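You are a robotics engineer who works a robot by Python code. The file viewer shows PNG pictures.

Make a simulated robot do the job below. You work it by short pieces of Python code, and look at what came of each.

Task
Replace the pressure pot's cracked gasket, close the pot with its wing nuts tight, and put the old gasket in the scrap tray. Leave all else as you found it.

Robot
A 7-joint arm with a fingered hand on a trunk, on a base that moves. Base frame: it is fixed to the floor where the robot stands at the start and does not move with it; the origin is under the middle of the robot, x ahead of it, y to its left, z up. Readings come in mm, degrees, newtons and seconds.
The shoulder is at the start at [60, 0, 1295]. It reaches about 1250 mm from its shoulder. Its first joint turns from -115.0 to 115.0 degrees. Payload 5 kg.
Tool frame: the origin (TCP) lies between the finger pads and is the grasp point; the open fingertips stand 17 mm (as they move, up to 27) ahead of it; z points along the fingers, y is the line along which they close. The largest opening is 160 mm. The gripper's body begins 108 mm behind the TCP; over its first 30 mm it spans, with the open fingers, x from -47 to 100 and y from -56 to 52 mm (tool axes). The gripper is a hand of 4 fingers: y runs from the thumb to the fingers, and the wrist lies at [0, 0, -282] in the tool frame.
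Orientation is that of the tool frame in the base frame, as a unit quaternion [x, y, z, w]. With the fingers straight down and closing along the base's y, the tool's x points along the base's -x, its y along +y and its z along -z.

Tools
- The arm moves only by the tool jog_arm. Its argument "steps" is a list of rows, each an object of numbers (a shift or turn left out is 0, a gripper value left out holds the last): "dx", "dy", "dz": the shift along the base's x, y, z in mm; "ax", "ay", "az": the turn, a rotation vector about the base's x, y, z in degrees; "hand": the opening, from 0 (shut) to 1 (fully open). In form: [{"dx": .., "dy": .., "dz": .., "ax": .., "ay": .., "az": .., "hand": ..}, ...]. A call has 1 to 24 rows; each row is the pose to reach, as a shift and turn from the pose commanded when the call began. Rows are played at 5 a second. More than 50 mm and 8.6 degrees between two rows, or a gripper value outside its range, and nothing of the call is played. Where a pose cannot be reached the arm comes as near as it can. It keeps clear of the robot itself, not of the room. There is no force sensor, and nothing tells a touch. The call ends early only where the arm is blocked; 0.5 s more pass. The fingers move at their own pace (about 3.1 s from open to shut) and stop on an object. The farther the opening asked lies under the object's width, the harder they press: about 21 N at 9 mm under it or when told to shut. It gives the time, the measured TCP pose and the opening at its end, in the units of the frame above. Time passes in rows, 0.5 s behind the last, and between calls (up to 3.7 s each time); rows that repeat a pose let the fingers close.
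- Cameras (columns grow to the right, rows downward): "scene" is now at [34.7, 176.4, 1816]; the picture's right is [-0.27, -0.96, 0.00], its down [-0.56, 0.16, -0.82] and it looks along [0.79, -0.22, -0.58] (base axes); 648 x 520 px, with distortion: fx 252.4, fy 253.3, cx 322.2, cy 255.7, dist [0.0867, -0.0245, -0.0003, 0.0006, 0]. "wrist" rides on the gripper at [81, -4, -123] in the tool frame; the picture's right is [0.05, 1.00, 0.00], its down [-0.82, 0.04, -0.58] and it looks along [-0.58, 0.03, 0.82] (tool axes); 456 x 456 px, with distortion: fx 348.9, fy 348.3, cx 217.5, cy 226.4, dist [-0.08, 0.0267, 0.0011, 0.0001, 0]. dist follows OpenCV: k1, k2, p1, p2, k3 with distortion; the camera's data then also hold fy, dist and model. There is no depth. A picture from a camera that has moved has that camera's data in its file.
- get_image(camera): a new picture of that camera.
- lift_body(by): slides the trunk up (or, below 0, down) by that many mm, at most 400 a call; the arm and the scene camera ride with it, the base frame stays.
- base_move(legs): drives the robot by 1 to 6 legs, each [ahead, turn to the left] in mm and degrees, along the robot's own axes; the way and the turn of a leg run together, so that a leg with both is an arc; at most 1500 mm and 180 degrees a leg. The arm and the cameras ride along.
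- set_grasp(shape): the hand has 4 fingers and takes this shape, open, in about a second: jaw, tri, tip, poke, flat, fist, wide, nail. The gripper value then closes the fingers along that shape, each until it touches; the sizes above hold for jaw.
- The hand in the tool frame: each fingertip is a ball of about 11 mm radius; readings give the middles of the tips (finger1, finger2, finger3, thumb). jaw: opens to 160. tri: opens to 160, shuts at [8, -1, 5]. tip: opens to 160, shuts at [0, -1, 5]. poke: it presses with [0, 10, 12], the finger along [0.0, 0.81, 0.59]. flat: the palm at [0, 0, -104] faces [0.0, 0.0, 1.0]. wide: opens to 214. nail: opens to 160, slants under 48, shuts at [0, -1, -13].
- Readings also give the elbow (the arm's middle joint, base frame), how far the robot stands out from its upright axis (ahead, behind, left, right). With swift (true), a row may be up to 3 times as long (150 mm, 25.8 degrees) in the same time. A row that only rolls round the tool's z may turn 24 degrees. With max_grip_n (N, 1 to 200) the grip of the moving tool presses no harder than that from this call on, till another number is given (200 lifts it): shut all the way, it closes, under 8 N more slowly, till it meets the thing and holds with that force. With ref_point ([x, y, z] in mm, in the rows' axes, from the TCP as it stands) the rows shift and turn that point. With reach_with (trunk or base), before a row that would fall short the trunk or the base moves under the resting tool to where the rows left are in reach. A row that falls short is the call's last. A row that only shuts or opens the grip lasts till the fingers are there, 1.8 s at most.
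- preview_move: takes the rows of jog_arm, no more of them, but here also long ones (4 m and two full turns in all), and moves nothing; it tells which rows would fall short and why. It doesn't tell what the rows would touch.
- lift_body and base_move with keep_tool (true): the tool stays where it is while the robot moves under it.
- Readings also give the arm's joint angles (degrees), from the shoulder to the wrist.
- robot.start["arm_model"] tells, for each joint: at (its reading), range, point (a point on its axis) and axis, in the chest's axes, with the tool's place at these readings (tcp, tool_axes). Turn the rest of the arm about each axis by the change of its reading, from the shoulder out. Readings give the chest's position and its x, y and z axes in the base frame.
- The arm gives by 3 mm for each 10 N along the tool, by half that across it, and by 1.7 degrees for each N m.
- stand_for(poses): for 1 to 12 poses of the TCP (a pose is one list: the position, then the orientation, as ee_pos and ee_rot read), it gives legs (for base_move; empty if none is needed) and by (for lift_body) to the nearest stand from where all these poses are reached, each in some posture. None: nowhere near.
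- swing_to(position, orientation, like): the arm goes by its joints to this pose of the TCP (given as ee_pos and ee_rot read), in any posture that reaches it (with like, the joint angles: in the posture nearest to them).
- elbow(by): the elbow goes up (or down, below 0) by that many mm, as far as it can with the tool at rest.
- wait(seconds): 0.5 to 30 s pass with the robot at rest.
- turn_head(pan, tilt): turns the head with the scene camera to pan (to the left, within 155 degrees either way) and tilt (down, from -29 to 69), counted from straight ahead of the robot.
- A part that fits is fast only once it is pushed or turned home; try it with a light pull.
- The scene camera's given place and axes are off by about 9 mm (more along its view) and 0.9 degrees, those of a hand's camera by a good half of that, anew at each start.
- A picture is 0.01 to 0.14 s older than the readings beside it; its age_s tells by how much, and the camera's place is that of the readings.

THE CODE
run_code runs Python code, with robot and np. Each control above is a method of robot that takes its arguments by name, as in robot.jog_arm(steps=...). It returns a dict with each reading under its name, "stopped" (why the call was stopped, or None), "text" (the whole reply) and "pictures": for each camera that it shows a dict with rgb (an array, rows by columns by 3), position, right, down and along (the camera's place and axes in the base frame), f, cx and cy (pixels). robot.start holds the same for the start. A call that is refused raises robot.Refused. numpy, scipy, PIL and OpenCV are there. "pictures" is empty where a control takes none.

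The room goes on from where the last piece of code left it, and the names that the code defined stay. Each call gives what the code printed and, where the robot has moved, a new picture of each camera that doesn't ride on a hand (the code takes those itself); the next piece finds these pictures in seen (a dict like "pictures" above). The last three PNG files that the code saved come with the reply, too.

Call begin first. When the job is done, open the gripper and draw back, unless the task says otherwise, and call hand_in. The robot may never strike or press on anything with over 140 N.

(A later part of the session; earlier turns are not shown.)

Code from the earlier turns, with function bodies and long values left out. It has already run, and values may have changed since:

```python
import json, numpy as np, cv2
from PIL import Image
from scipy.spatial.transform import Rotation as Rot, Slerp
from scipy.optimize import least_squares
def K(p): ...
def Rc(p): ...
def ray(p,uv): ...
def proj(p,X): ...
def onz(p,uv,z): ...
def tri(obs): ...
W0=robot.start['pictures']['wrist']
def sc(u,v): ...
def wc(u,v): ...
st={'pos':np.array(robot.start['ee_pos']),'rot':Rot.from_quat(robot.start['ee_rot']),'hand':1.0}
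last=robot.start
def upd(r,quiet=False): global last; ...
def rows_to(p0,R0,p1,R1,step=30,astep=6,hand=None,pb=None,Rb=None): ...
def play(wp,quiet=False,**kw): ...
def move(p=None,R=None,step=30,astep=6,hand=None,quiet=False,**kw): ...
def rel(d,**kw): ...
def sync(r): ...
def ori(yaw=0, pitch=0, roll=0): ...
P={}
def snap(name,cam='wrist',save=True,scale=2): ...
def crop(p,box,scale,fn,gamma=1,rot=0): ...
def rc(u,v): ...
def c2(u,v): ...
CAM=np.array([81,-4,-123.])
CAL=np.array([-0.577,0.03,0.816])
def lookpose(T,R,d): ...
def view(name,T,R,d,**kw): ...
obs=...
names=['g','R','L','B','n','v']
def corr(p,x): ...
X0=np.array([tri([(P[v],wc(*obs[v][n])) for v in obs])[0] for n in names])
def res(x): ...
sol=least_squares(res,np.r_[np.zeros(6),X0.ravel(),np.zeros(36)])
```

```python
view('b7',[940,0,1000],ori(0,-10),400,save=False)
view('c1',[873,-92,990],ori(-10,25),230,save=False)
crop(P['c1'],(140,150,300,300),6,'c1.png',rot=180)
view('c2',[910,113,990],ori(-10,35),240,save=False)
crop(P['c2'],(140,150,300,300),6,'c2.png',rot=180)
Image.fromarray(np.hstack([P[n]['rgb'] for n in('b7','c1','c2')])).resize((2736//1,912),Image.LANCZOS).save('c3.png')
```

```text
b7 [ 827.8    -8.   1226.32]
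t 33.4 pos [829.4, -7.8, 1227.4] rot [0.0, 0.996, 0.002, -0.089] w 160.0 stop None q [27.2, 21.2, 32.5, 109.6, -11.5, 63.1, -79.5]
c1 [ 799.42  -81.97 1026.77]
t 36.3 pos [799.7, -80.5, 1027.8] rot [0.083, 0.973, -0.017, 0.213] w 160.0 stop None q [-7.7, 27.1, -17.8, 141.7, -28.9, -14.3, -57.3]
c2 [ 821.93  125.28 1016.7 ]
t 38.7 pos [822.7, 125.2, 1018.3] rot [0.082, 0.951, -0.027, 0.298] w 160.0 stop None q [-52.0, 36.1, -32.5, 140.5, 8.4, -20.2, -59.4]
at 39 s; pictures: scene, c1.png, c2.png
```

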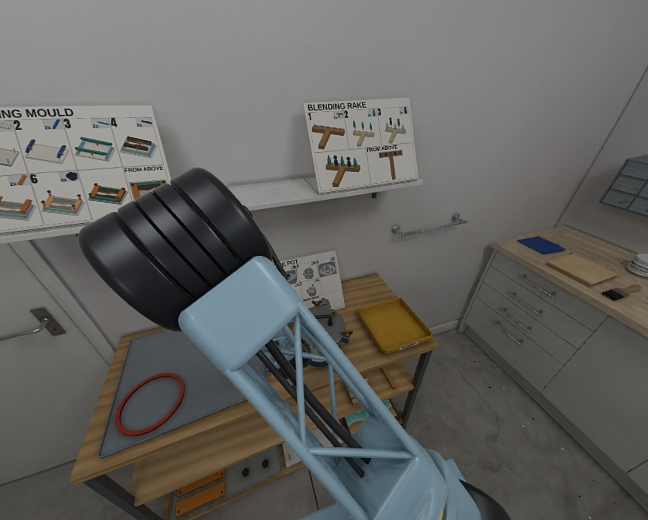

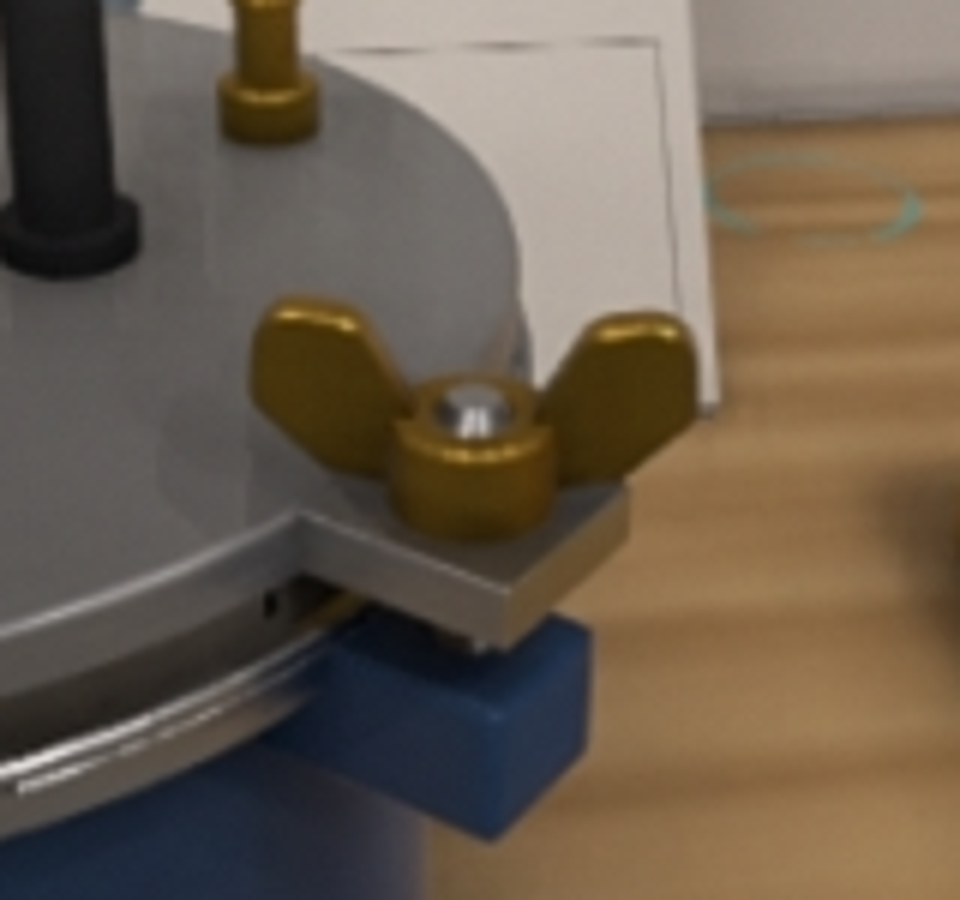

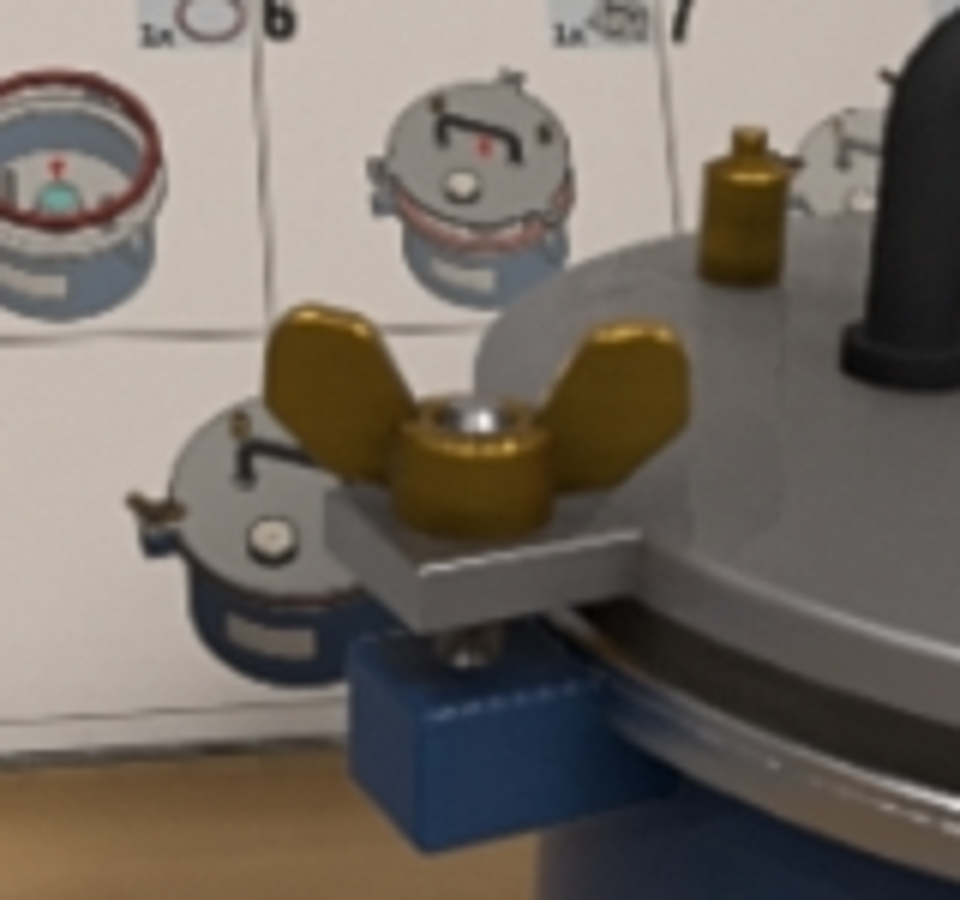

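```python
HE=sol.x[:6].copy();FX=sol.x[6:24].reshape(6,3).copy()
def tiles(views,pts,he,h=14,s=6):
    rows=[]
    for v in views:
        q=corr(P[v],he);row=[]
        for X in pts:
            u=proj(q,X)[0]
            M=np.array([[s,0,h*s-u[0]*s],[0,s,h*s-u[1]*s]])
            t=cv2.warpAffine(P[v]['rgb'],M,(2*h*s,2*h*s),flags=cv2.INTER_CUBIC)
            t=(255*(t/255.)**.7).astype(np.uint8)
            cv2.drawMarker(t,(h*s,h*s),(0,255,0),cv2.MARKER_CROSS,8,1);t[0]=255;t[:,0]=255;row.append(t)
        rows.append(np.hstack(row))
    return np.vstack(rows)
Image.fromarray(tiles(['b1','b2','b3','b4','b5','b6'],FX,HE)).save('t1.png')
P['w0']=W0
Image.fromarray(tiles(['b7','c1','c2','a1','a2','w0'],FX,HE)).save('t2.png')
```

```text
at 39 s; pictures: t1.png, t2.png
```

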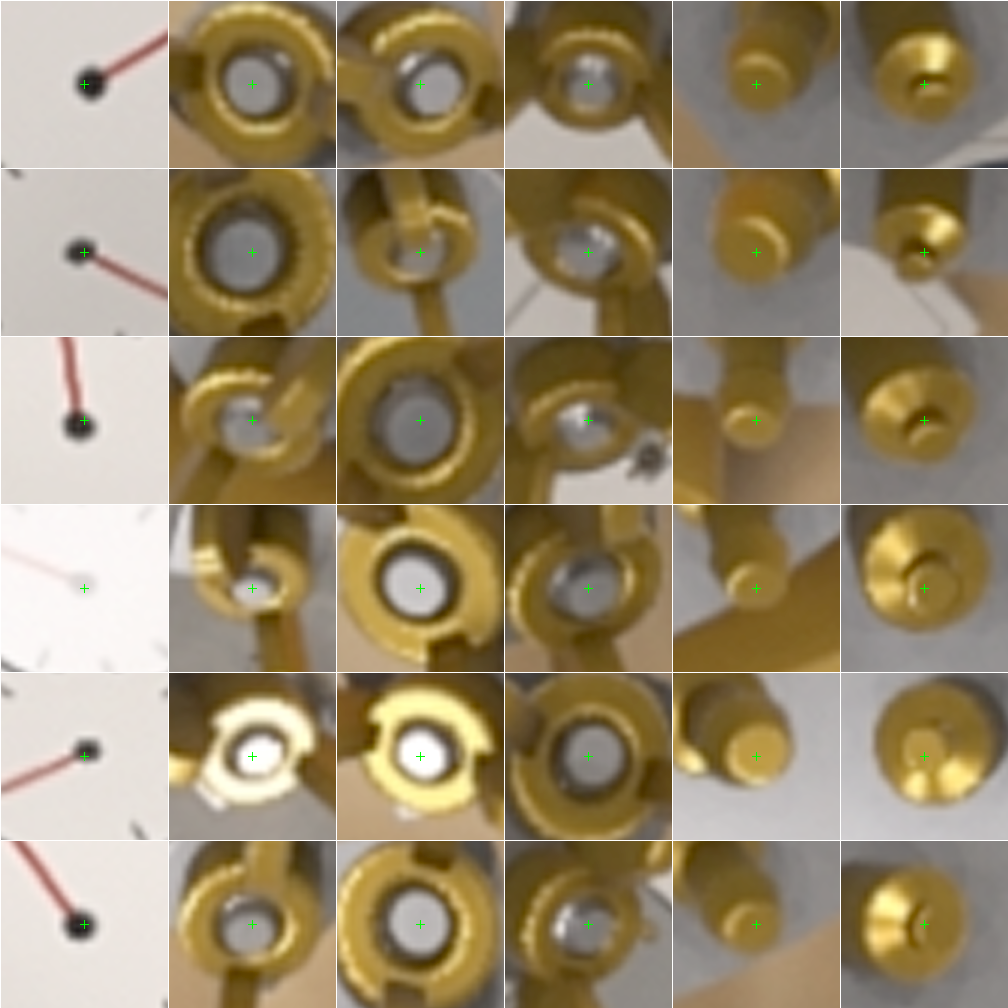

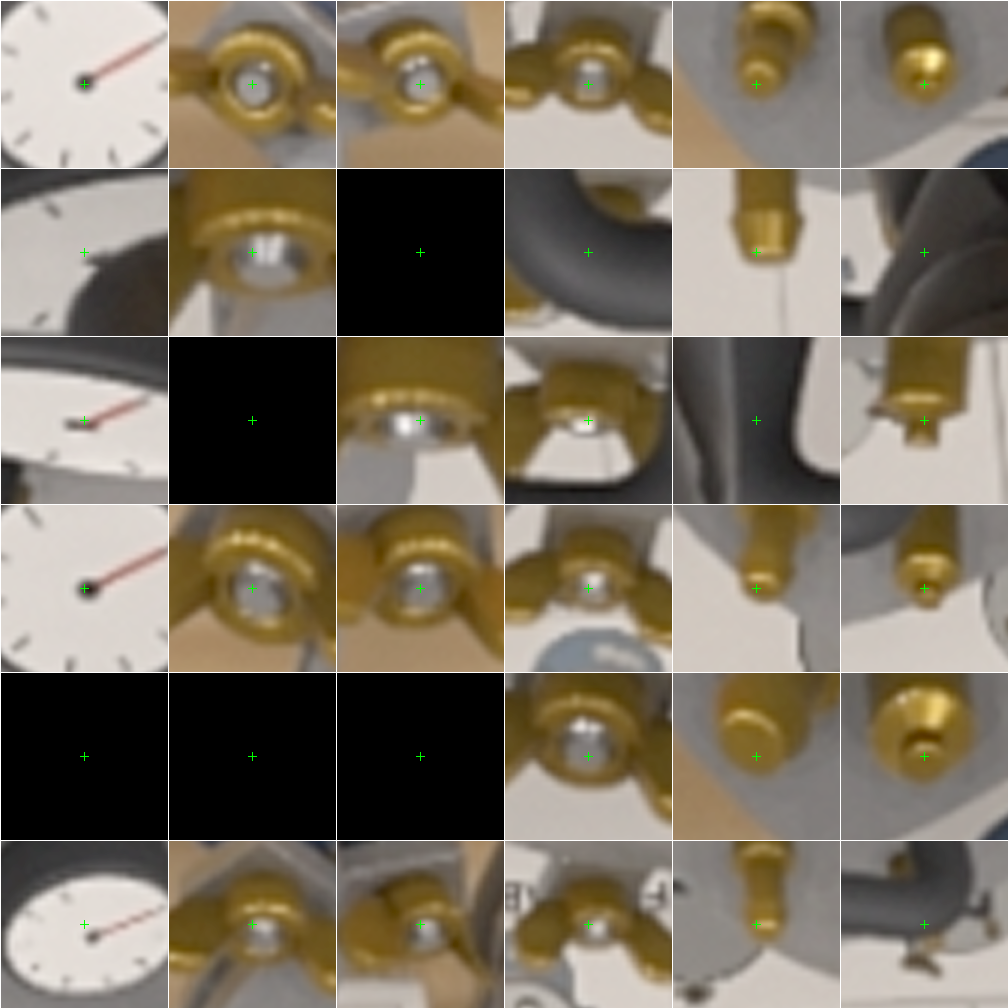

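```python
T1={'b1':dict(g=(92,83),R=(252,86),L=(434,86),B=(589,83),n=(757,83),v=(931,91)),
'b2':dict(g=(79,251),R=(245,253),L=(419,256),B=(585,255),n=(749,256),v=(914,267)),
'b3':dict(g=(79,425),R=(246,421),L=(417,424),B=(585,424),n=(750,425),v=(928,426)),
'b4':dict(R=(252,590),L=(415,586),B=(588,589),n=(755,592),v=(932,593)),
'b5':dict(g=(88,751),R=(257,758),L=(421,754),B=(594,756),n=(757,754),v=(922,749)),
'b6':dict(g=(79,925),R=(249,929),L=(418,923),B=(588,926),n=(751,929),v=(932,924)),
'b7':dict(g=(85,83),R=(253,85),L=(422,82),B=(590,83),n=(759,80),v=(927,85)),
'c1':dict(R=(268,264),n=(768,258)),
'c2':dict(g=(80,426),L=(410,432),B=(585,430),v=(922,443)),
'a1':dict(g=(89,590),R=(258,595),L=(421,591),B=(593,596),n=(763,592),v=(929,600)),
'a2':dict(B=(588,750),n=(753,742),v=(924,753)),
'w0':dict(g=(93,937),R=(266,938),L=(428,934),B=(597,932),n=(765,936))}
O2={v:{n:proj(corr(P[v],HE),FX[names.index(n)])[0]+((np.array(u)%168)-84)/6 for n,u in d.items()} for v,d in T1.items()}
nv=len(O2)
def res(x):
    out=[];X=x[6:24].reshape(6,3)
    for i,v in enumerate(O2):
        q=corr(corr(P[v],x[:6]),x[24+6*i:30+6*i])
        for n,u in O2[v].items(): out+=list((proj(q,X[names.index(n)])[0]-u)/0.3)
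    out+=list(x[:3]/4)+list(x[3:6]/0.4)
    out+=list((x[24:].reshape(-1,6)/[.5,.5,.5,.1,.1,.1]).ravel())
    return np.array(out)
sol=least_squares(res,np.r_[HE,FX.ravel(),np.zeros(6*nv)])
print(sol.x[:6]);print(sol.x[6:24].reshape(6,3));print(sol.x[24:].reshape(-1,6));print(np.sqrt(np.mean(sol.fun[:118]**2))*.3)
print(np.sqrt(np.diag(np.linalg.inv(sol.jac.T@sol.jac)))[:24])
HE=sol.x[:6].copy();FX=sol.x[6:24].reshape(6,3).copy()
Q={v:corr(corr(P[v],HE),sol.x[24+6*i:30+6*i]) for i,v in enumerate(O2)}
STUD={n:FX[names.index(n)].copy() for n in 'RLB'}
C=np.mean(list(STUD.values()),0);print('C',C,[np.linalg.norm(s-C) for s in STUD.values()],[np.degrees(np.arctan2(*(s-C)[1::-1])) for s in STUD.values()])
def onplane(p,uv,X,n):
    o,d=ray(p,uv);n=np.array(n,float);return o+d*((np.array(X)-o)@n)/(d@n)
def cc(u,v): return (299-(u/6-.42),299-(v/6-.42))
nrm=[np.cos(np.radians(-10)),np.sin(np.radians(-10)),0]
for nm,u in [('wing top L',(310,303)),('wing top R',(640,318)),('wing end L',(250,370)),('wing end R',(698,380)),('wing root',(400,405)),('wing low',(335,470))]:
    print(nm,onplane(Q['c1'],cc(*u),STUD['R'],nrm)-STUD['R'])
print('hub bottom front',onplane(Q['c1'],cc(470,541),STUD['R']-9*np.array(nrm),nrm)-STUD['R'])
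print('hub top front',onplane(Q['c1'],cc(470,455),STUD['R']-9*np.array(nrm),nrm)-STUD['R'])
print('lug corner R',tri([(Q['c1'],cc(508,590)),(Q['b1'],wc(193,194)),(Q['b2'],wc(557,75)),(Q['b6'],wc(218,659))]))
print('lug corner L',tri([(Q['c2'],cc(420,572)),(Q['b1'],wc(764,329)),(Q['b3'],wc(526,65)),(Q['b6'],wc(314,100))]))
```

```text
[-0.7   0.52  4.48  0.08  0.34 -0.1 ]
[[ 884.28   12.19 1006.99]
 [ 873.78  -90.77  994.18]
 [ 911.21  112.4   994.06]
 [1068.72  -21.58  993.78]
 [ 984.21  -72.8  1010.03]
 [1008.06   56.38 1005.44]]
[[-0.27 -0.23  0.2   0.12  0.04  0.06]
 [ 0.43  0.03  0.1   0.02 -0.04 -0.03]
 [ 0.37 -0.09 -0.28  0.03 -0.09 -0.  ]
 [-0.06 -0.12  0.11  0.06 -0.06  0.02]
 [-0.13  0.33 -0.24  0.01  0.02  0.03]
 [ 0.42 -0.12 -0.   -0.01 -0.07  0.01]
 [ 0.04  0.3   0.19  0.08 -0.01 -0.05]
 [-0.18  0.02 -0.12  0.04  0.02 -0.  ]
 [-0.    0.17 -0.24 -0.1   0.07  0.01]
 [-0.3  -0.06  0.3  -0.14  0.08 -0.02]
 [-0.05  0.06  0.01 -0.04  0.03 -0.02]
 [-0.27 -0.28  0.04 -0.05  0.03 -0.01]]
0.272869685753943
[0.43 0.53 0.79 0.07 0.08 0.1  0.29 0.27 0.74 0.35 0.33 0.74 0.37 0.34 0.73 0.43 0.37 0.79 0.33 0.31 0.76 0.35 0.31 0.75]
C [951.24   0.02 994.01] [np.float64(119.3421257499587), np.float64(119.30182058626359), np.float64(119.45611643024314)] [np.float64(-130.47108119825143), np.float64(109.60322743590152), np.float64(-10.417239920695083)]
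wing top L [ 3.02 17.13 11.78]
wing top R [ -2.95 -16.75  11.5 ]
wing end L [ 4.16 23.62  3.56]
wing end R [ -4.08 -23.16   4.46]
wing root [1.39 7.87 0.01]
wing low [ 2.62 14.87 -8.44]
hub bottom front [ -8.89   1.41 -11.11]
hub top front [-8.86  1.58 -0.54]
lug corner R (array([856.36, -92.04, 982.03]), [0.4, 0.8, 0.6, 0.3])
lug corner L (array([894.79, 119.95, 982.13]), [0.3, 0.5, 1.0, 0.8])
at 39 s; pictures: none, as the robot has not moved
```

```python
move([800,60,1130],ori(-10,15),quiet=True)
move([840,-40,1130],ori(-10,0))
def grip(mm,n=1,quiet=False,**kw):
    r=play([(st['pos'],st['rot'],mm/160.)]*n,quiet=True,**kw)
    if not quiet: print('ask',mm,'w',r['gripper_width'],r['fingertips'],r['ee_pos'],r['stopped'])
    return r
ims=[]
for sh in ['tip','tri','nail']:
    r=robot.set_grasp(shape=sh);print(sh,r['gripper_width'],r['fingertips'])
    row=[]
    for w in [70,48,18,0]:
        grip(w,2);row.append(snap('x',save=False)['rgb'][::-1,::-1])
    ims.append(np.hstack(row))
Image.fromarray((255*(np.vstack(ims)/255.)**.7).astype(np.uint8)).resize((1368,1026),Image.LANCZOS).save('h.png')
```

```text
t 41.5 pos [840.1, -38.0, 1131.4] rot [0.089, 0.996, 0.003, -0.001] w 160.0 stop None q [-10.3, 22.7, -16.6, 118.8, 10.4, 39.9, -93.4]
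tip 160.0 [[29.1, 122.3, -12.1], [0.1, 89.8, 5.0], [-30.4, 122.0, -11.5], [-0.2, -93.5, 2.6]]
ask 70 w 70.6 [[30.1, 124.4, -14.3], [-0.2, 45.0, 6.4], [-30.2, 123.4, -13.6], [0.6, -48.7, 3.9]] [840.0, -37.8, 1131.4] None
ask 48 w 47.6 [[29.5, 123.6, -13.5], [0.1, 34.0, 5.8], [-29.6, 122.9, -14.7], [0.4, -35.4, 3.7]] [840.0, -37.8, 1131.4] None
ask 18 w 18.4 [[30.0, 122.1, -12.1], [-0.3, 20.1, 5.9], [-29.8, 122.1, -11.4], [0.0, -20.7, 3.3]] [840.0, -37.8, 1131.4] None
ask 0 w 0.1 [[30.2, 118.3, -8.7], [0.2, 5.7, 5.7], [-30.3, 118.5, -10.2], [0.3, -9.8, 3.2]] [840.0, -37.8, 1131.4] None
tri 159.0 [[30.2, 90.1, 5.9], [-0.3, 79.0, 10.0], [-30.6, 125.4, -14.6], [0.5, -83.2, 8.8]]
ask 70 w 68.7 [[30.6, 45.4, 6.2], [-0.2, 45.3, 6.6], [-30.4, 122.7, -13.6], [-0.1, -46.1, 4.0]] [840.0, -37.8, 1131.4] None
ask 48 w 47.7 [[29.9, 33.8, 5.5], [-0.5, 34.1, 6.1], [-29.3, 124.5, -15.0], [0.5, -36.4, 4.0]] [840.0, -37.8, 1131.4] None
ask 18 w 17.0 [[29.9, 18.1, 5.9], [0.4, 17.9, 6.1], [-29.9, 122.6, -14.1], [0.4, -19.7, 2.7]] [840.0, -37.8, 1131.4] None
ask 0 w 0.0 [[30.5, -6.4, 0.4], [0.2, 10.3, 8.0], [-30.2, 114.9, -7.4], [0.0, -7.8, 3.5]] [840.0, -37.8, 1131.4] None
nail 159.7 [[29.9, 117.0, -7.7], [-0.3, 86.3, 8.6], [-29.8, 124.6, -15.1], [0.1, -84.2, 8.1]]
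ask 70 w 70.9 [[30.4, 123.8, -14.5], [0.2, 44.4, 5.1], [-30.0, 124.2, -13.9], [-0.1, -48.1, 2.7]] [840.0, -37.8, 1131.4] None
ask 48 w 48.5 [[29.6, 124.7, -15.4], [0.3, 33.6, -11.8], [-29.3, 125.0, -14.3], [0.0, -36.2, -13.2]] [840.0, -37.8, 1131.4] None
ask 18 w 18.0 [[30.1, 122.1, -12.3], [-0.7, 18.9, -11.8], [-30.3, 122.0, -12.6], [0.6, -22.0, -14.0]] [840.0, -37.8, 1131.4] None
ask 0 w 0.0 [[30.7, 118.9, -9.6], [0.2, 5.9, -13.8], [-30.1, 119.2, -9.1], [-0.2, -11.1, -15.1]] [840.0, -37.8, 1131.4] None
at 67 s; pictures: scene, h.png
```

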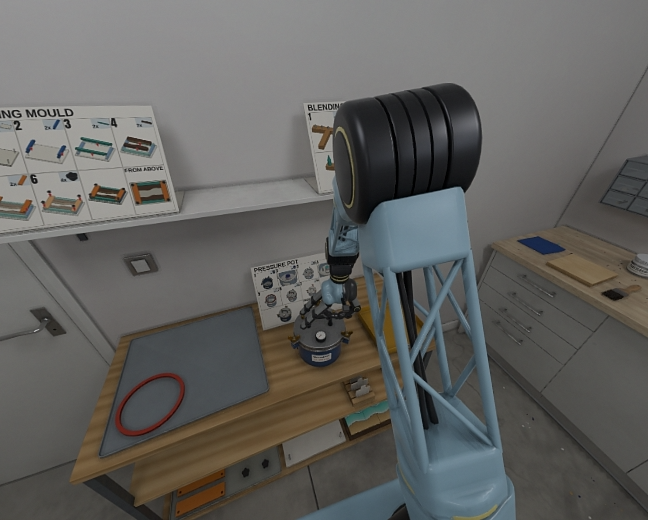

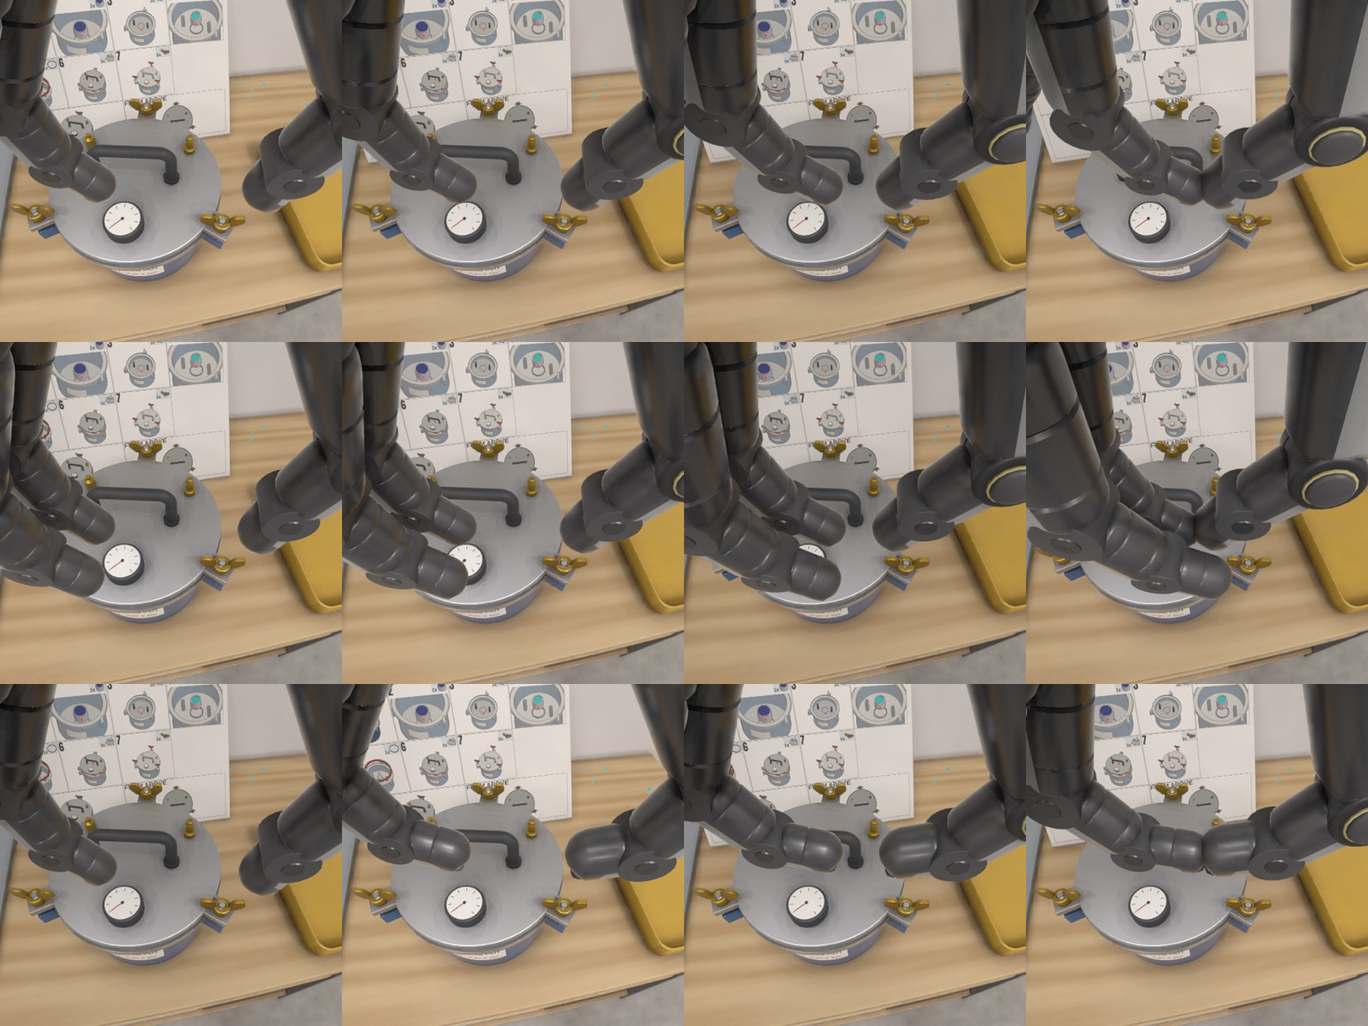

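```python
st['pos']=st['pos']+np.array([1.1,0.7,1.1])
robot.set_grasp(shape='jaw');grip(160,1)
r=grip(60,3)
def shot(name,save=False):
    upd(robot.wait(seconds=0.5),True)
    p=snap(name,save=False);q=corr(p,HE);Q[name]=q;q['tips']=np.array(last['fingertips'])
    if save: show(q,name+'.png')
    return q
def show(q,fn,box=(0,0,456,456),s=2,pts=(),circ=(),gamma=.75,lines=()):
    im=q['rgb'];M=np.array([[s,0,-box[0]*s],[0,s,-box[1]*s]],float)
    t=cv2.warpAffine(im,M,(int((box[2]-box[0])*s),int((box[3]-box[1])*s)),flags=cv2.INTER_CUBIC)
    t=np.ascontiguousarray((255*(t/255.)**gamma).astype(np.uint8))
    for X in pts:
        u=(proj(q,X)[0]-box[:2])*s;cv2.drawMarker(t,(int(round(u[0])),int(round(u[1]))),(0,255,0),cv2.MARKER_CROSS,8,1)
    for X,rad in circ:
        u=(proj(q,X)[0]-box[:2])*s;d=np.linalg.norm(X-q['position']);cv2.circle(t,(int(round(u[0])),int(round(u[1]))),int(round(rad/d*q['f']*s)),(0,255,255),1)
    for L in lines:
        for u in (proj(q,L)-box[:2])*s:
            if abs(u).max()<5000: cv2.circle(t,(int(round(u[0])),int(round(u[1]))),1,(0,255,0),-1)
    if fn: Image.fromarray(t).save(fn)
    return t
# mean mount of the (uncorrected) camera in the tool frame
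vs=['b4','b5','b6','b7','c1','c2','w0']
W0['tcp']=np.array(robot.start['ee_pos']);W0['tr']=Rot.from_quat(robot.start['ee_rot'])
MT=np.mean([P[v]['tr'].inv().apply(P[v]['position']-P[v]['tcp']) for v in vs],0)
MR=Rot.concatenate([P[v]['tr'].inv()*Rot.from_matrix(Rc(P[v]).T) for v in vs]).mean()
print(MT,MR.as_matrix().T)
MT=np.array([81,-4,-122.6])
def toolpose(name):
    p=P[name];R=Rot.from_matrix(Rc(p).T)*MR.inv();return p['position']-R.apply(MT),R
q=shot('f1');tp,tR=toolpose('f1');print(tp,q['tcp'],st['pos'],q['tips'])
show(q,'f1.png',circ=[(tp+tR.apply(t),11) for t in q['tips']])
grip(160,1)
move([840,300,1150],ori(0,0),quiet=True)
move(lookpose([960,500,850],ori(0,-10),450),ori(0,-10));q=shot('m1',True)
```

```text
ask 160 w 159.5 [[30.0, 90.9, 5.7], [-0.6, 89.4, 6.9], [-29.7, 91.3, 5.6], [0.1, -91.8, 4.3]] [840.0, -37.8, 1131.4] None
ask 60 w 60.2 [[30.0, 39.5, 5.5], [-0.3, 39.9, 5.6], [-30.0, 40.4, 6.4], [0.0, -43.2, 3.8]] [840.0, -37.8, 1131.4] None
[  80.93   -3.6  -121.79] [[ 0.05  1.    0.  ]
 [-0.82  0.04 -0.58]
 [-0.58  0.03  0.82]]
[ 841.91  -37.94 1130.96] [ 840.   -37.8 1131.4] [ 841.1  -39.3 1131.1] [[ 30.   39.5   5.5]
 [ -0.3  39.9   5.6]
 [-30.   40.4   6.4]
 [  0.  -43.2   3.8]]
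ask 160 w 159.6 [[29.8, 90.2, 5.9], [0.3, 90.2, 5.9], [-30.6, 90.0, 5.8], [-0.1, -91.9, 5.0]] [840.0, -37.8, 1131.4] None
t 78.4 pos [825.8, 490.4, 1121.7] rot [-0.001, 0.996, -0.001, -0.087] w 159.6 stop None q [-44.1, 42.3, -5.7, 84.1, 11.4, 62.1, -56.8]
at 79 s; pictures: scene, f1.png, m1.png
```

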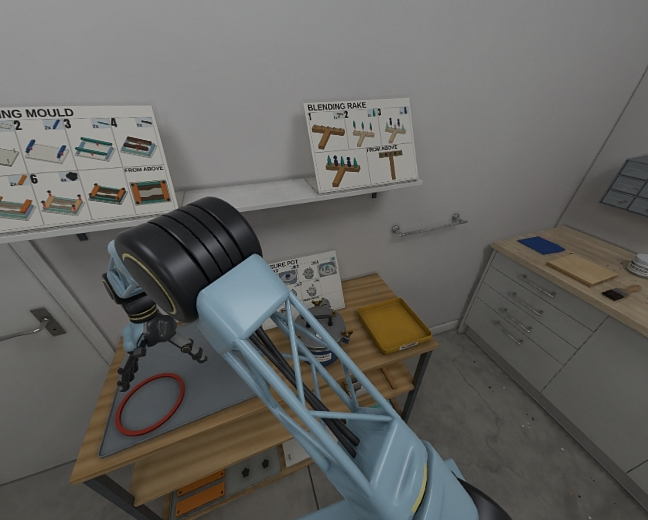

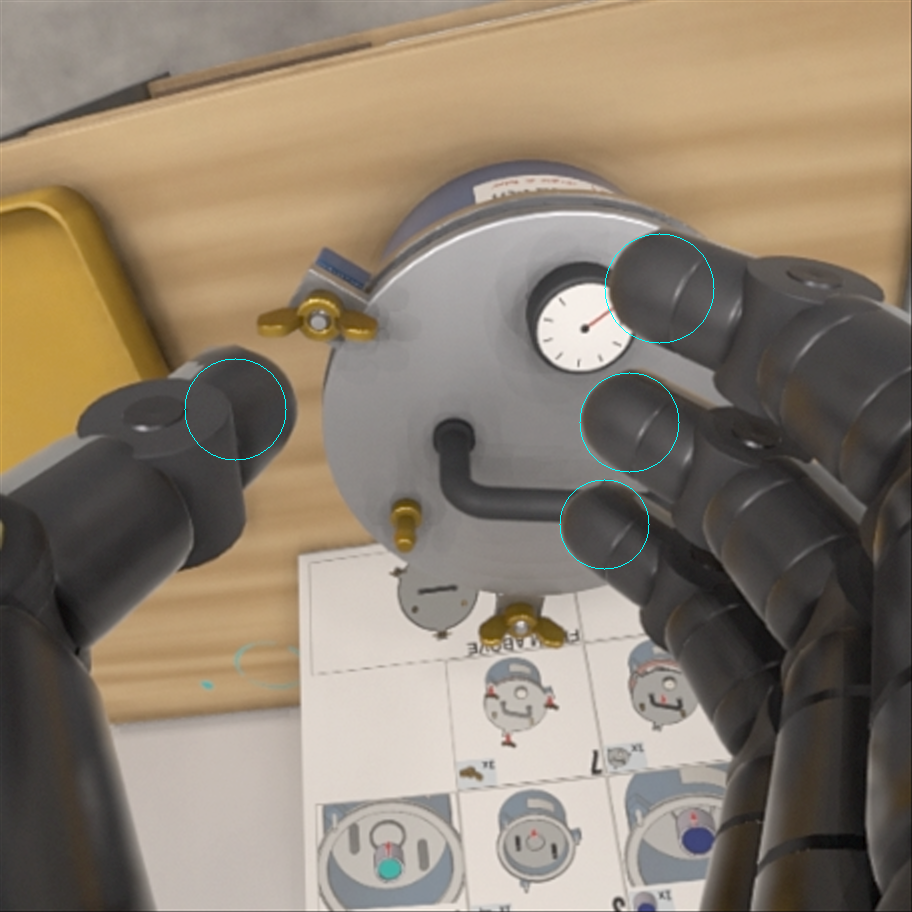

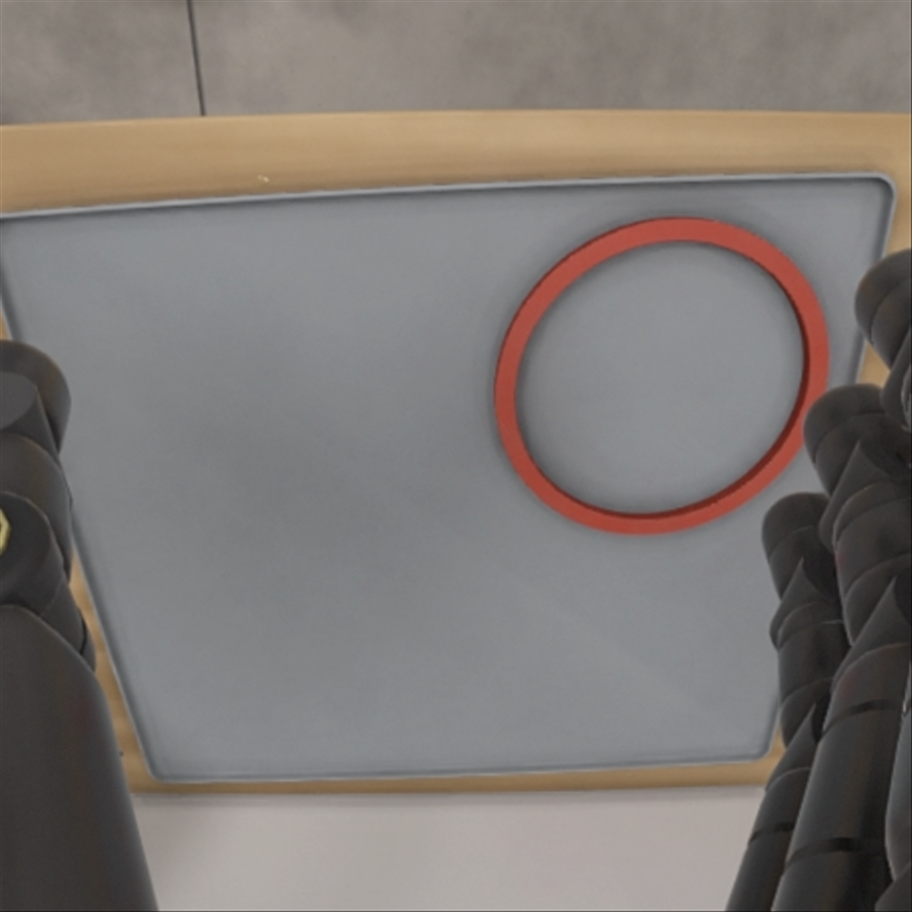

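```python
move(lookpose([900,650,850],ori(-70,-5),330),ori(-70,-5));q=shot('m2',True)
move(lookpose([900,650,850],ori(30,15),330),ori(30,15));q=shot('m3',True)
```

```text
t 81.7 pos [862.3, 741.0, 1004.3] rot [0.573, 0.819, 0.023, -0.033] w 159.6 stop None q [-58.1, 70.8, -19.2, 43.4, 24.3, 66.3, 21.8]
t 85.9 pos [779.2, 571.5, 963.3] rot [-0.259, 0.957, 0.035, 0.128] w 159.6 stop None q [-55.8, 47.8, -5.3, 99.6, -5.4, 18.6, -62.9]
at 86 s; pictures: scene, m2.png, m3.png
```

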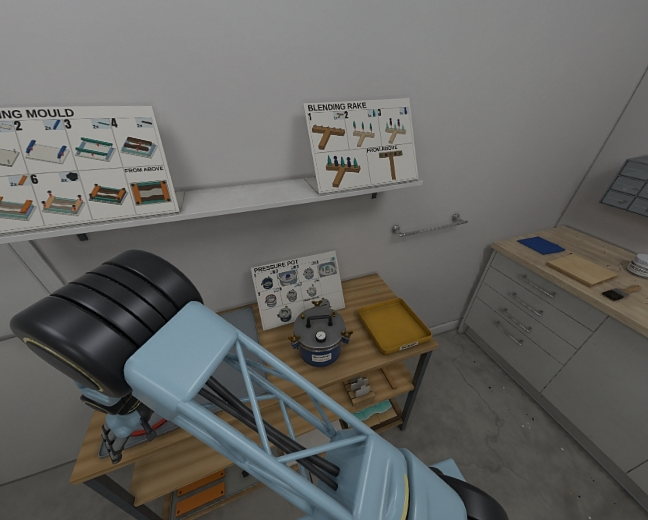

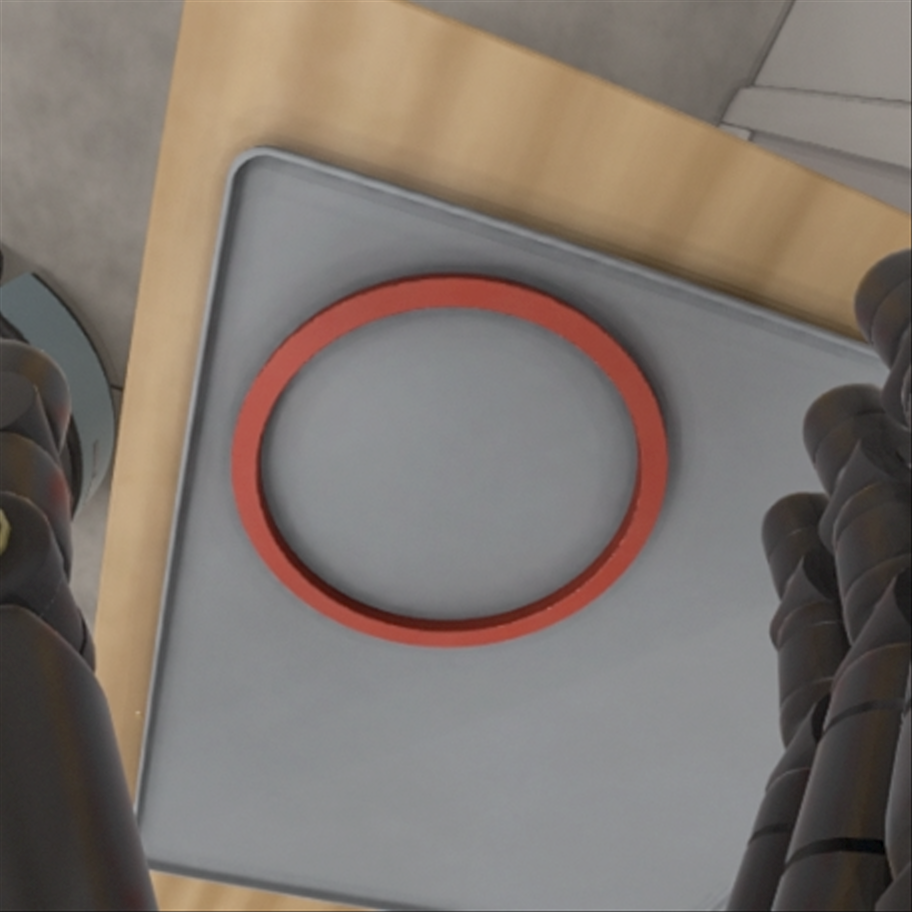

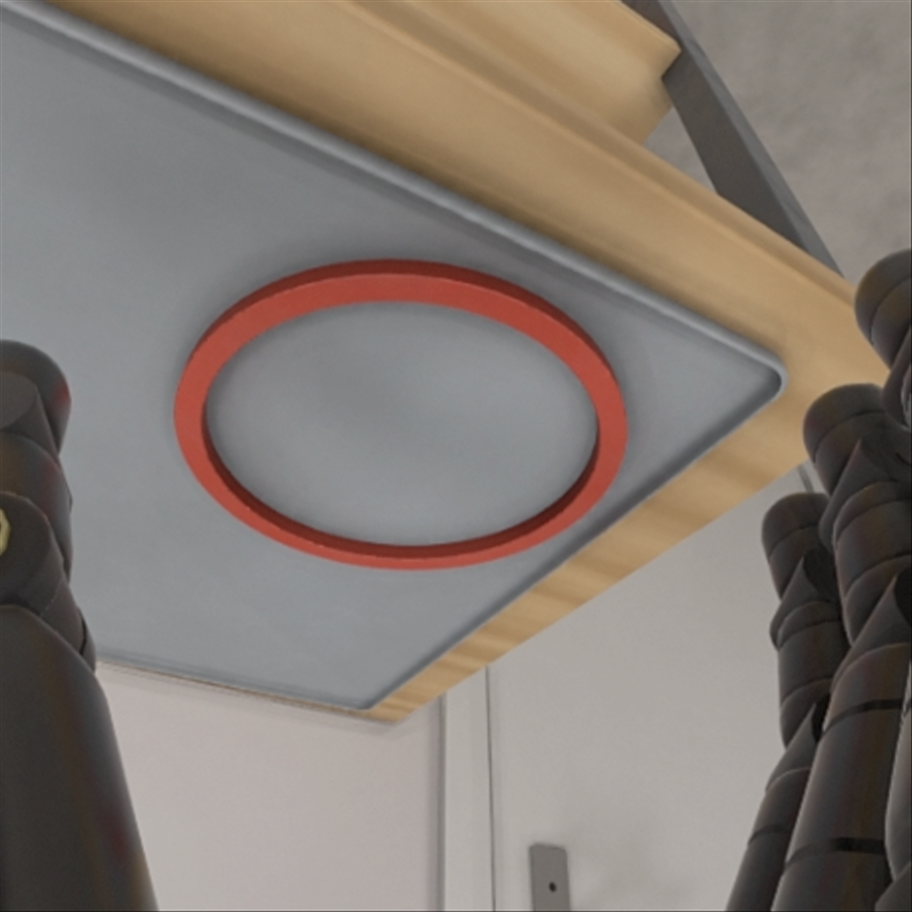

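```python
def rays(q,uv):
    n=cv2.undistortPointsIter(np.array(uv,float).reshape(-1,1,2),K(q),np.array(q['dist'],float),None,None,(3,50,1e-9))[:,0]
    d=np.c_[n,np.ones(len(n))]@Rc(q);return np.array(q['position'],float),d/np.linalg.norm(d,axis=1)[:,None]
def redmask(q,s=4,thr=0.2):
    im=cv2.resize(q['rgb'],None,fx=s,fy=s,interpolation=cv2.INTER_CUBIC).astype(float)
    return ((im[...,0]-im[...,1])/(im[...,0]+im[...,1]+1)>thr).astype(np.uint8)
def ringedges(q):
    m=redmask(q);cs,h=cv2.findContours(m,cv2.RETR_CCOMP,cv2.CHAIN_APPROX_NONE)
    cs=sorted(cs,key=lambda c:-cv2.contourArea(c))[:2]
    return [(c[::8,0]+.5)/4-.5 for c in cs]
E={v:[rays(Q[v],e) for e in ringedges(Q[v])] for v in('m1','m2','m3')}
def rres(x):
    out=[]
    for v,(eo,ei) in E.items():
        for k,(o,d) in enumerate((eo,ei)):
            rr=[np.linalg.norm((o+d*((z-o[2])/d[:,2])[:,None])[:,:2]-x[:2],axis=1) for z in (x[2],x[3])]
            out+=list(np.minimum(*rr)-x[4]) if k==0 else list(np.maximum(*rr)-x[5])
    return np.array(out)
s_=least_squares(rres,[900,650,850,858,100,88],loss='soft_l1',f_scale=.5);print(s_.x,np.std(s_.fun))
GN=s_.x.copy()
print('mat corner',tri([(Q['m1'],wc(889,178)),(Q['m2'],wc(243,153)),(Q['m3'],wc(785,373))]))
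print('mat far',tri([(Q['m1'],wc(767,757)),(Q['m3'],wc(370,708))]))
print(onz(Q['m1'],wc(155,777),858),onz(Q['m1'],wc(0,215),858),onz(Q['m1'],wc(400,110),850))
print('speck',tri([(Q['m1'],wc(263,179)),(Q['m2'],wc(137,713))]))
print('spot',tri([(Q['b3'],wc(445,765)),(Q['b6'],wc(695,861)),(Q['f1'],wc(207,685))]))
```

```text
[911.21 635.02 844.9  853.58 103.13  90.77] 0.615938377096343
mat corner (array([779.37, 742.92, 848.52]), [0.6, 0.2, 0.8])
mat far (array([1233.91,  791.63,  846.78]), [0.5, 0.5])
[1264.73  280.31  858.  ] [821.78 250.51 858.  ] [761.96 470.01 850.  ]
speck (array([799.77, 394.27, 839.52]), [0.6, 0.6])
spot (array([1078.31, -203.13,  998.66]), [15.6, 8.8, 8.4])
at 86 s; pictures: none, as the robot has not moved
```

```python
def wang(q,a,b,z):
    A_,B_=onz(q,wc(*a),z),onz(q,wc(*b),z);d=B_-A_
    return (A_+B_)/2,np.linalg.norm(d),(np.degrees(np.arctan2(d[1],d[0]))-90+90)%180-90
print(wang(Q['b2'],(488,35),(528,195),1004),wang(Q['b3'],(630,70),(510,188),1004),wang(Q['b5'],(497,82),(620,127),1004))
move([820,450,1100],ori(0,0),quiet=True)
move([850,100,1120],ori(-10,0),quiet=True)
move([873.8,-90.8,1080],ori(-100,0),hand=70/160)
grip(66,2)
move([873.8,-90.8,1050],ori(-190,0))
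q=shot('r1');tp,tR=toolpose('r1');print(tp,tR.as_quat())
show(q,'r1.png',pts=list(STUD.values()),circ=[(tp+tR.apply(t),11) for t in q['tips']])
```

```text
(array([ 873.75,  -91.76, 1004.  ]), np.float64(42.97815583064446), np.float64(-9.743994578068012)) (array([ 910.4 ,  112.69, 1004.  ]), np.float64(43.463415884949946), np.float64(-11.074580602835368)) (array([1067.95,  -20.77, 1004.  ]), np.float64(42.76114859592695), np.float64(-10.015357211922208))
t 94.8 pos [873.9, -91.0, 1079.2] rot [0.766, 0.643, 0.0, -0.001] w 69.7 stop None q [-17.8, 33.7, -33.0, 114.1, 27.8, 40.2, -22.7]
ask 66 w 64.8 [[29.6, 44.5, 6.4], [-0.2, 44.1, 6.1], [-30.4, 43.2, 5.7], [-0.2, -44.1, 4.2]] [874.1, -90.7, 1078.9] None
t 98.8 pos [873.1, -89.7, 1048.6] rot [0.996, -0.089, 0.001, -0.001] w 65.8 stop None q [-30.9, 44.4, -51.3, 114.8, 49.8, 45.9, 49.6]
[ 875.32  -89.74 1048.48] [ 1.   -0.09  0.   -0.  ]
at 99 s; pictures: scene, r1.png
```

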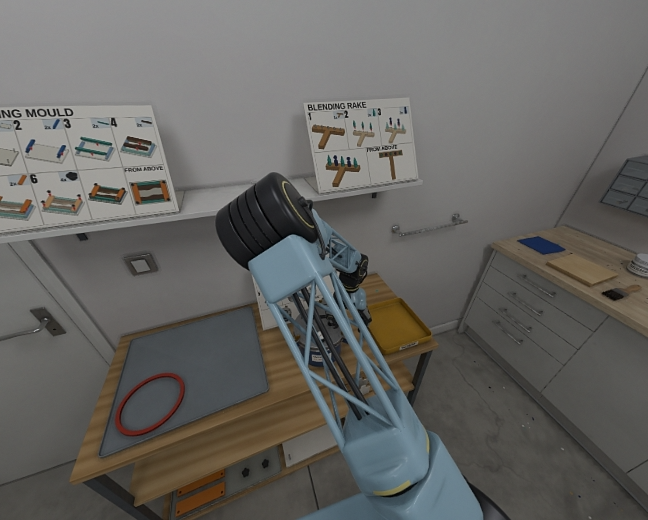

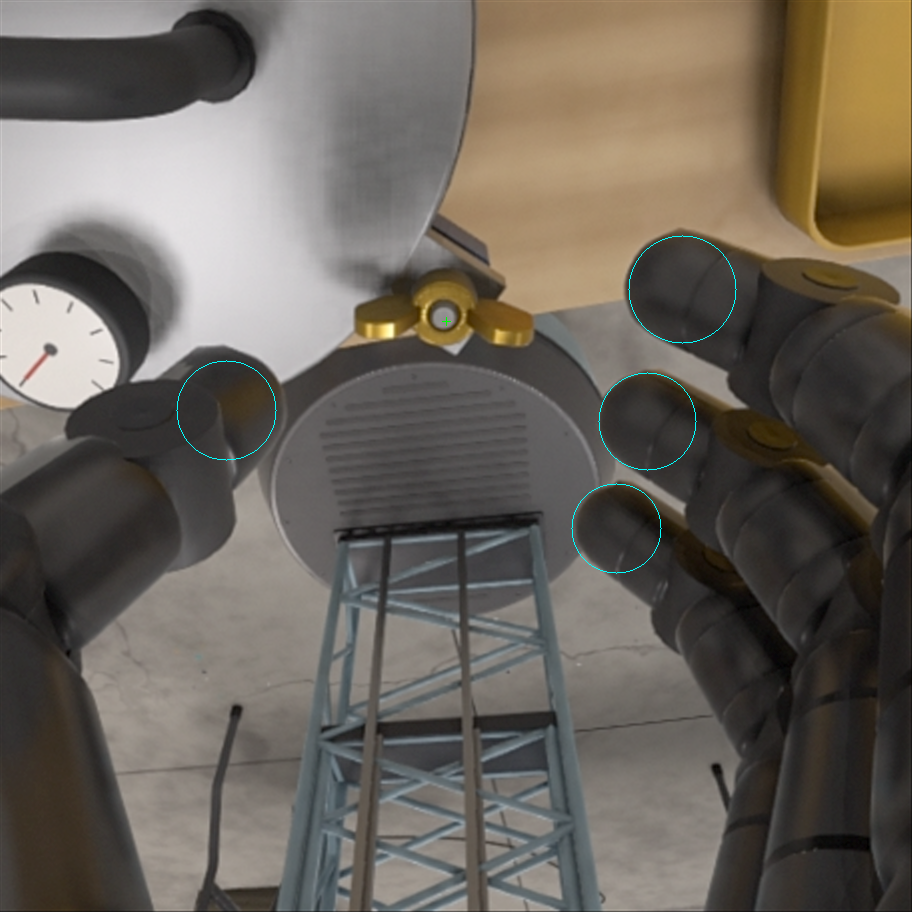

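```python
def intool(name,uv,x):
    tp,tR=toolpose(name);o,d=ray(Q[name],uv);o=tR.inv().apply(o-tp);d=tR.inv().apply(d);return o+d*(x-o[0])/d[0]
for n,uv,x in [('f1 dip',(828,276),42),('f1 dip out',(898,295),42),('f2 dip',(772,435),12),('f2 out',(830,460),12),('th dip',(150,411),14),('th out',(67,428),14)]:
    print(n,intool('r1',wc(*uv),x))
print('footL',tri([(Q['b1'],wc(550,483)),(Q['b3'],wc(548,367)),(Q['b4'],wc(427,321)),(Q['b5'],wc(334,388)),(Q['b6'],wc(484,327))]))
print('footR',tri([(Q['b1'],wc(325,435)),(Q['b2'],wc(380,333)),(Q['b3'],wc(385,508)),(Q['b5'],wc(550,452)),(Q['b6'],wc(432,547))]))
PY=np.array([np.sin(np.radians(10.4)),np.cos(np.radians(10.4)),0]);PX=np.array([PY[1],-PY[0],0])
C0=np.array([C[0],C[1],0])
for uv in [(520,597),(520,623),(423,640),(447,640),(588,660),(615,660),(432,602),(608,620)]:
    X=onplane(Q['a1'],rc(*uv),C,PX);print(uv,X,(X-C0)@PY)
for v,uv in [('b1',(440,509)),('b5',(445,457)),('b6',(490,470))]:
    print(v,onplane(Q[v],wc(*uv),C,PX))
```

```text
f1 dip [ 42.    58.36 -15.95]
f1 dip out [ 42.    66.51 -22.24]
f2 dip [ 12.    58.8  -16.21]
f2 out [ 12.    66.45 -23.38]
th dip [ 14.   -50.58 -19.94]
th out [ 14.   -62.34 -26.  ]
footL (array([959.57,  44.6 , 984.81]), [0.4, 0.4, 0.8, 0.6, 0.4])
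footR (array([943.22, -44.63, 985.04]), [0.2, 0.6, 0.7, 0.2, 0.5])
(520, 597) [ 951.17   -0.36 1038.49] -0.3831482709063744
(520, 623) [ 950.98   -1.41 1020.9 ] -1.4502178276210178
(423, 640) [960.49  50.46 995.87] 51.28277222006938
(447, 640) [958.03  37.02 999.24] 37.61979992755447
(588, 660) [ 944.24  -38.13 1003.03] -38.78288590507735
(615, 660) [ 941.77  -51.59 1006.36] -52.46399542905411
(432, 602) [ 959.53   45.18 1024.89] 45.918319724678135
(608, 620) [ 943.03  -44.71 1032.9 ] -45.46884217879328
b1 [ 951.18   -0.28 1031.97]
b5 [ 951.51    1.51 1027.72]
b6 [ 951.71    2.57 1031.34]
at 99 s; pictures: none, as the robot has not moved
```

```python
def intoolz(name,uv,z):
    tp,tR=toolpose(name);o,d=ray(Q[name],uv);o=tR.inv().apply(o-tp);d=tR.inv().apply(d);return o+d*(z-o[2])/d[2]
print(intoolz('r1',wc(443,315),1049-994))
def over(S,yaw,z,off=(0,-1)):
    # TCP so that tool point off (x,y) is on the vertical through S
    R=ori(yaw);p=np.array([S[0],S[1],z],float)-R.apply([off[0],off[1],0]);return p,R
move(*over(STUD['R'],-190.3,1003.5,(0,0)),step=10)
q=shot('r2');tp,tR=toolpose('r2');print(tp)
def tips2(name):
    tp,tR=toolpose(name);return [(tp+tR.apply(t),r_) for t,r_ in zip(Q[name]['tips'],(11,11,11,13))]
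show(q,'r2.png',box=(90,110,360,300),s=4,pts=list(STUD.values()),circ=tips2('r2'))
```

```text
[ 0.21  0.29 55.  ]
t 100.7 pos [871.5, -90.1, 1002.3] rot [0.996, -0.091, -0.001, -0.002] w 65.8 stop None q [-27.8, 47.7, -46.9, 114.9, 53.6, 42.3, 47.1]
[ 873.55  -89.53 1003.94]
at 101 s; pictures: scene, r2.png
```

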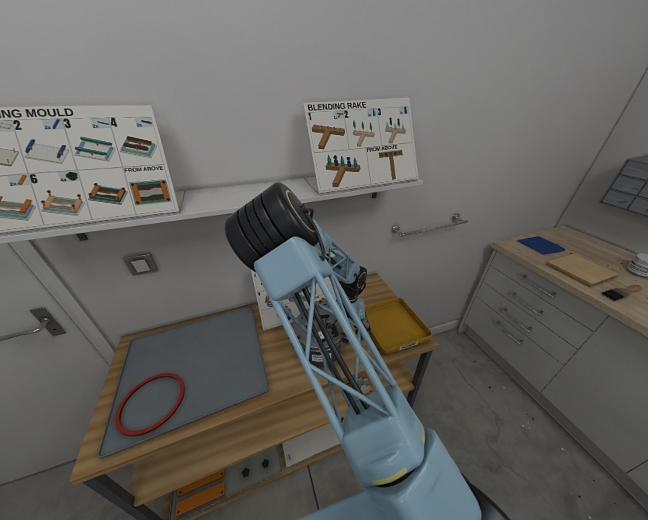

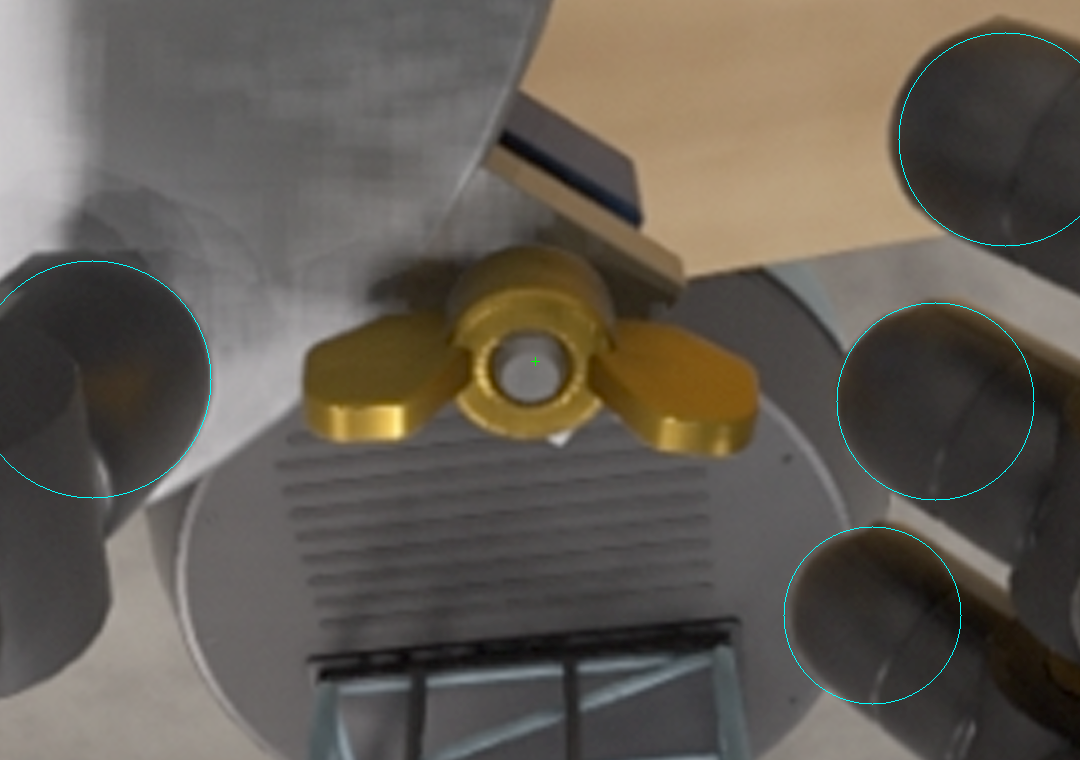

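```python
grip(52,2);grip(38,4)
q=shot('r3');t1=show(q,None,box=(90,110,360,300),s=3,pts=list(STUD.values()))
def turn(S,y0,y1,z0,z1=None,da=8,off=(0,0),**kw):
    z1=z0 if z1 is None else z1
    n=max(1,int(np.ceil(abs(y1-y0)/da)))
    return play([over(S,y0+(y1-y0)*i/n,z0+(z1-z0)*i/n,off)+(None,) for i in range(1,n+1)],**kw)
r=turn(STUD['R'],-190.3,-160.3,1003.5,da=4);print(r['fingertips'])
q=shot('r4');t2=show(q,None,box=(90,110,360,300),s=3,pts=list(STUD.values()))
Image.fromarray(np.vstack([t1,t2])).save('r.png')
```

```text
ask 52 w 52.6 [[29.9, 36.2, 6.0], [0.2, 35.9, 4.9], [-29.8, 36.4, 5.7], [-0.3, -37.5, 3.9]] [871.3, -90.3, 1002.2] None
ask 38 w 41.3 [[29.7, 27.9, 4.7], [-0.6, 32.2, 6.9], [-30.7, 27.5, 6.2], [-0.2, -33.5, 4.4]] [871.4, -90.0, 1002.4] None
t 107.0 pos [873.4, -90.8, 1003.2] rot [0.985, 0.17, -0.001, 0.0] w 36.8 stop None q [-23.6, 44.7, -40.9, 114.9, 47.4, 38.7, 21.6]
[[29.9, 29.0, 6.1], [-0.1, 28.8, 6.3], [-29.5, 28.7, 5.9], [0.2, -31.3, 3.9]]
at 108 s; pictures: scene, r.png
```

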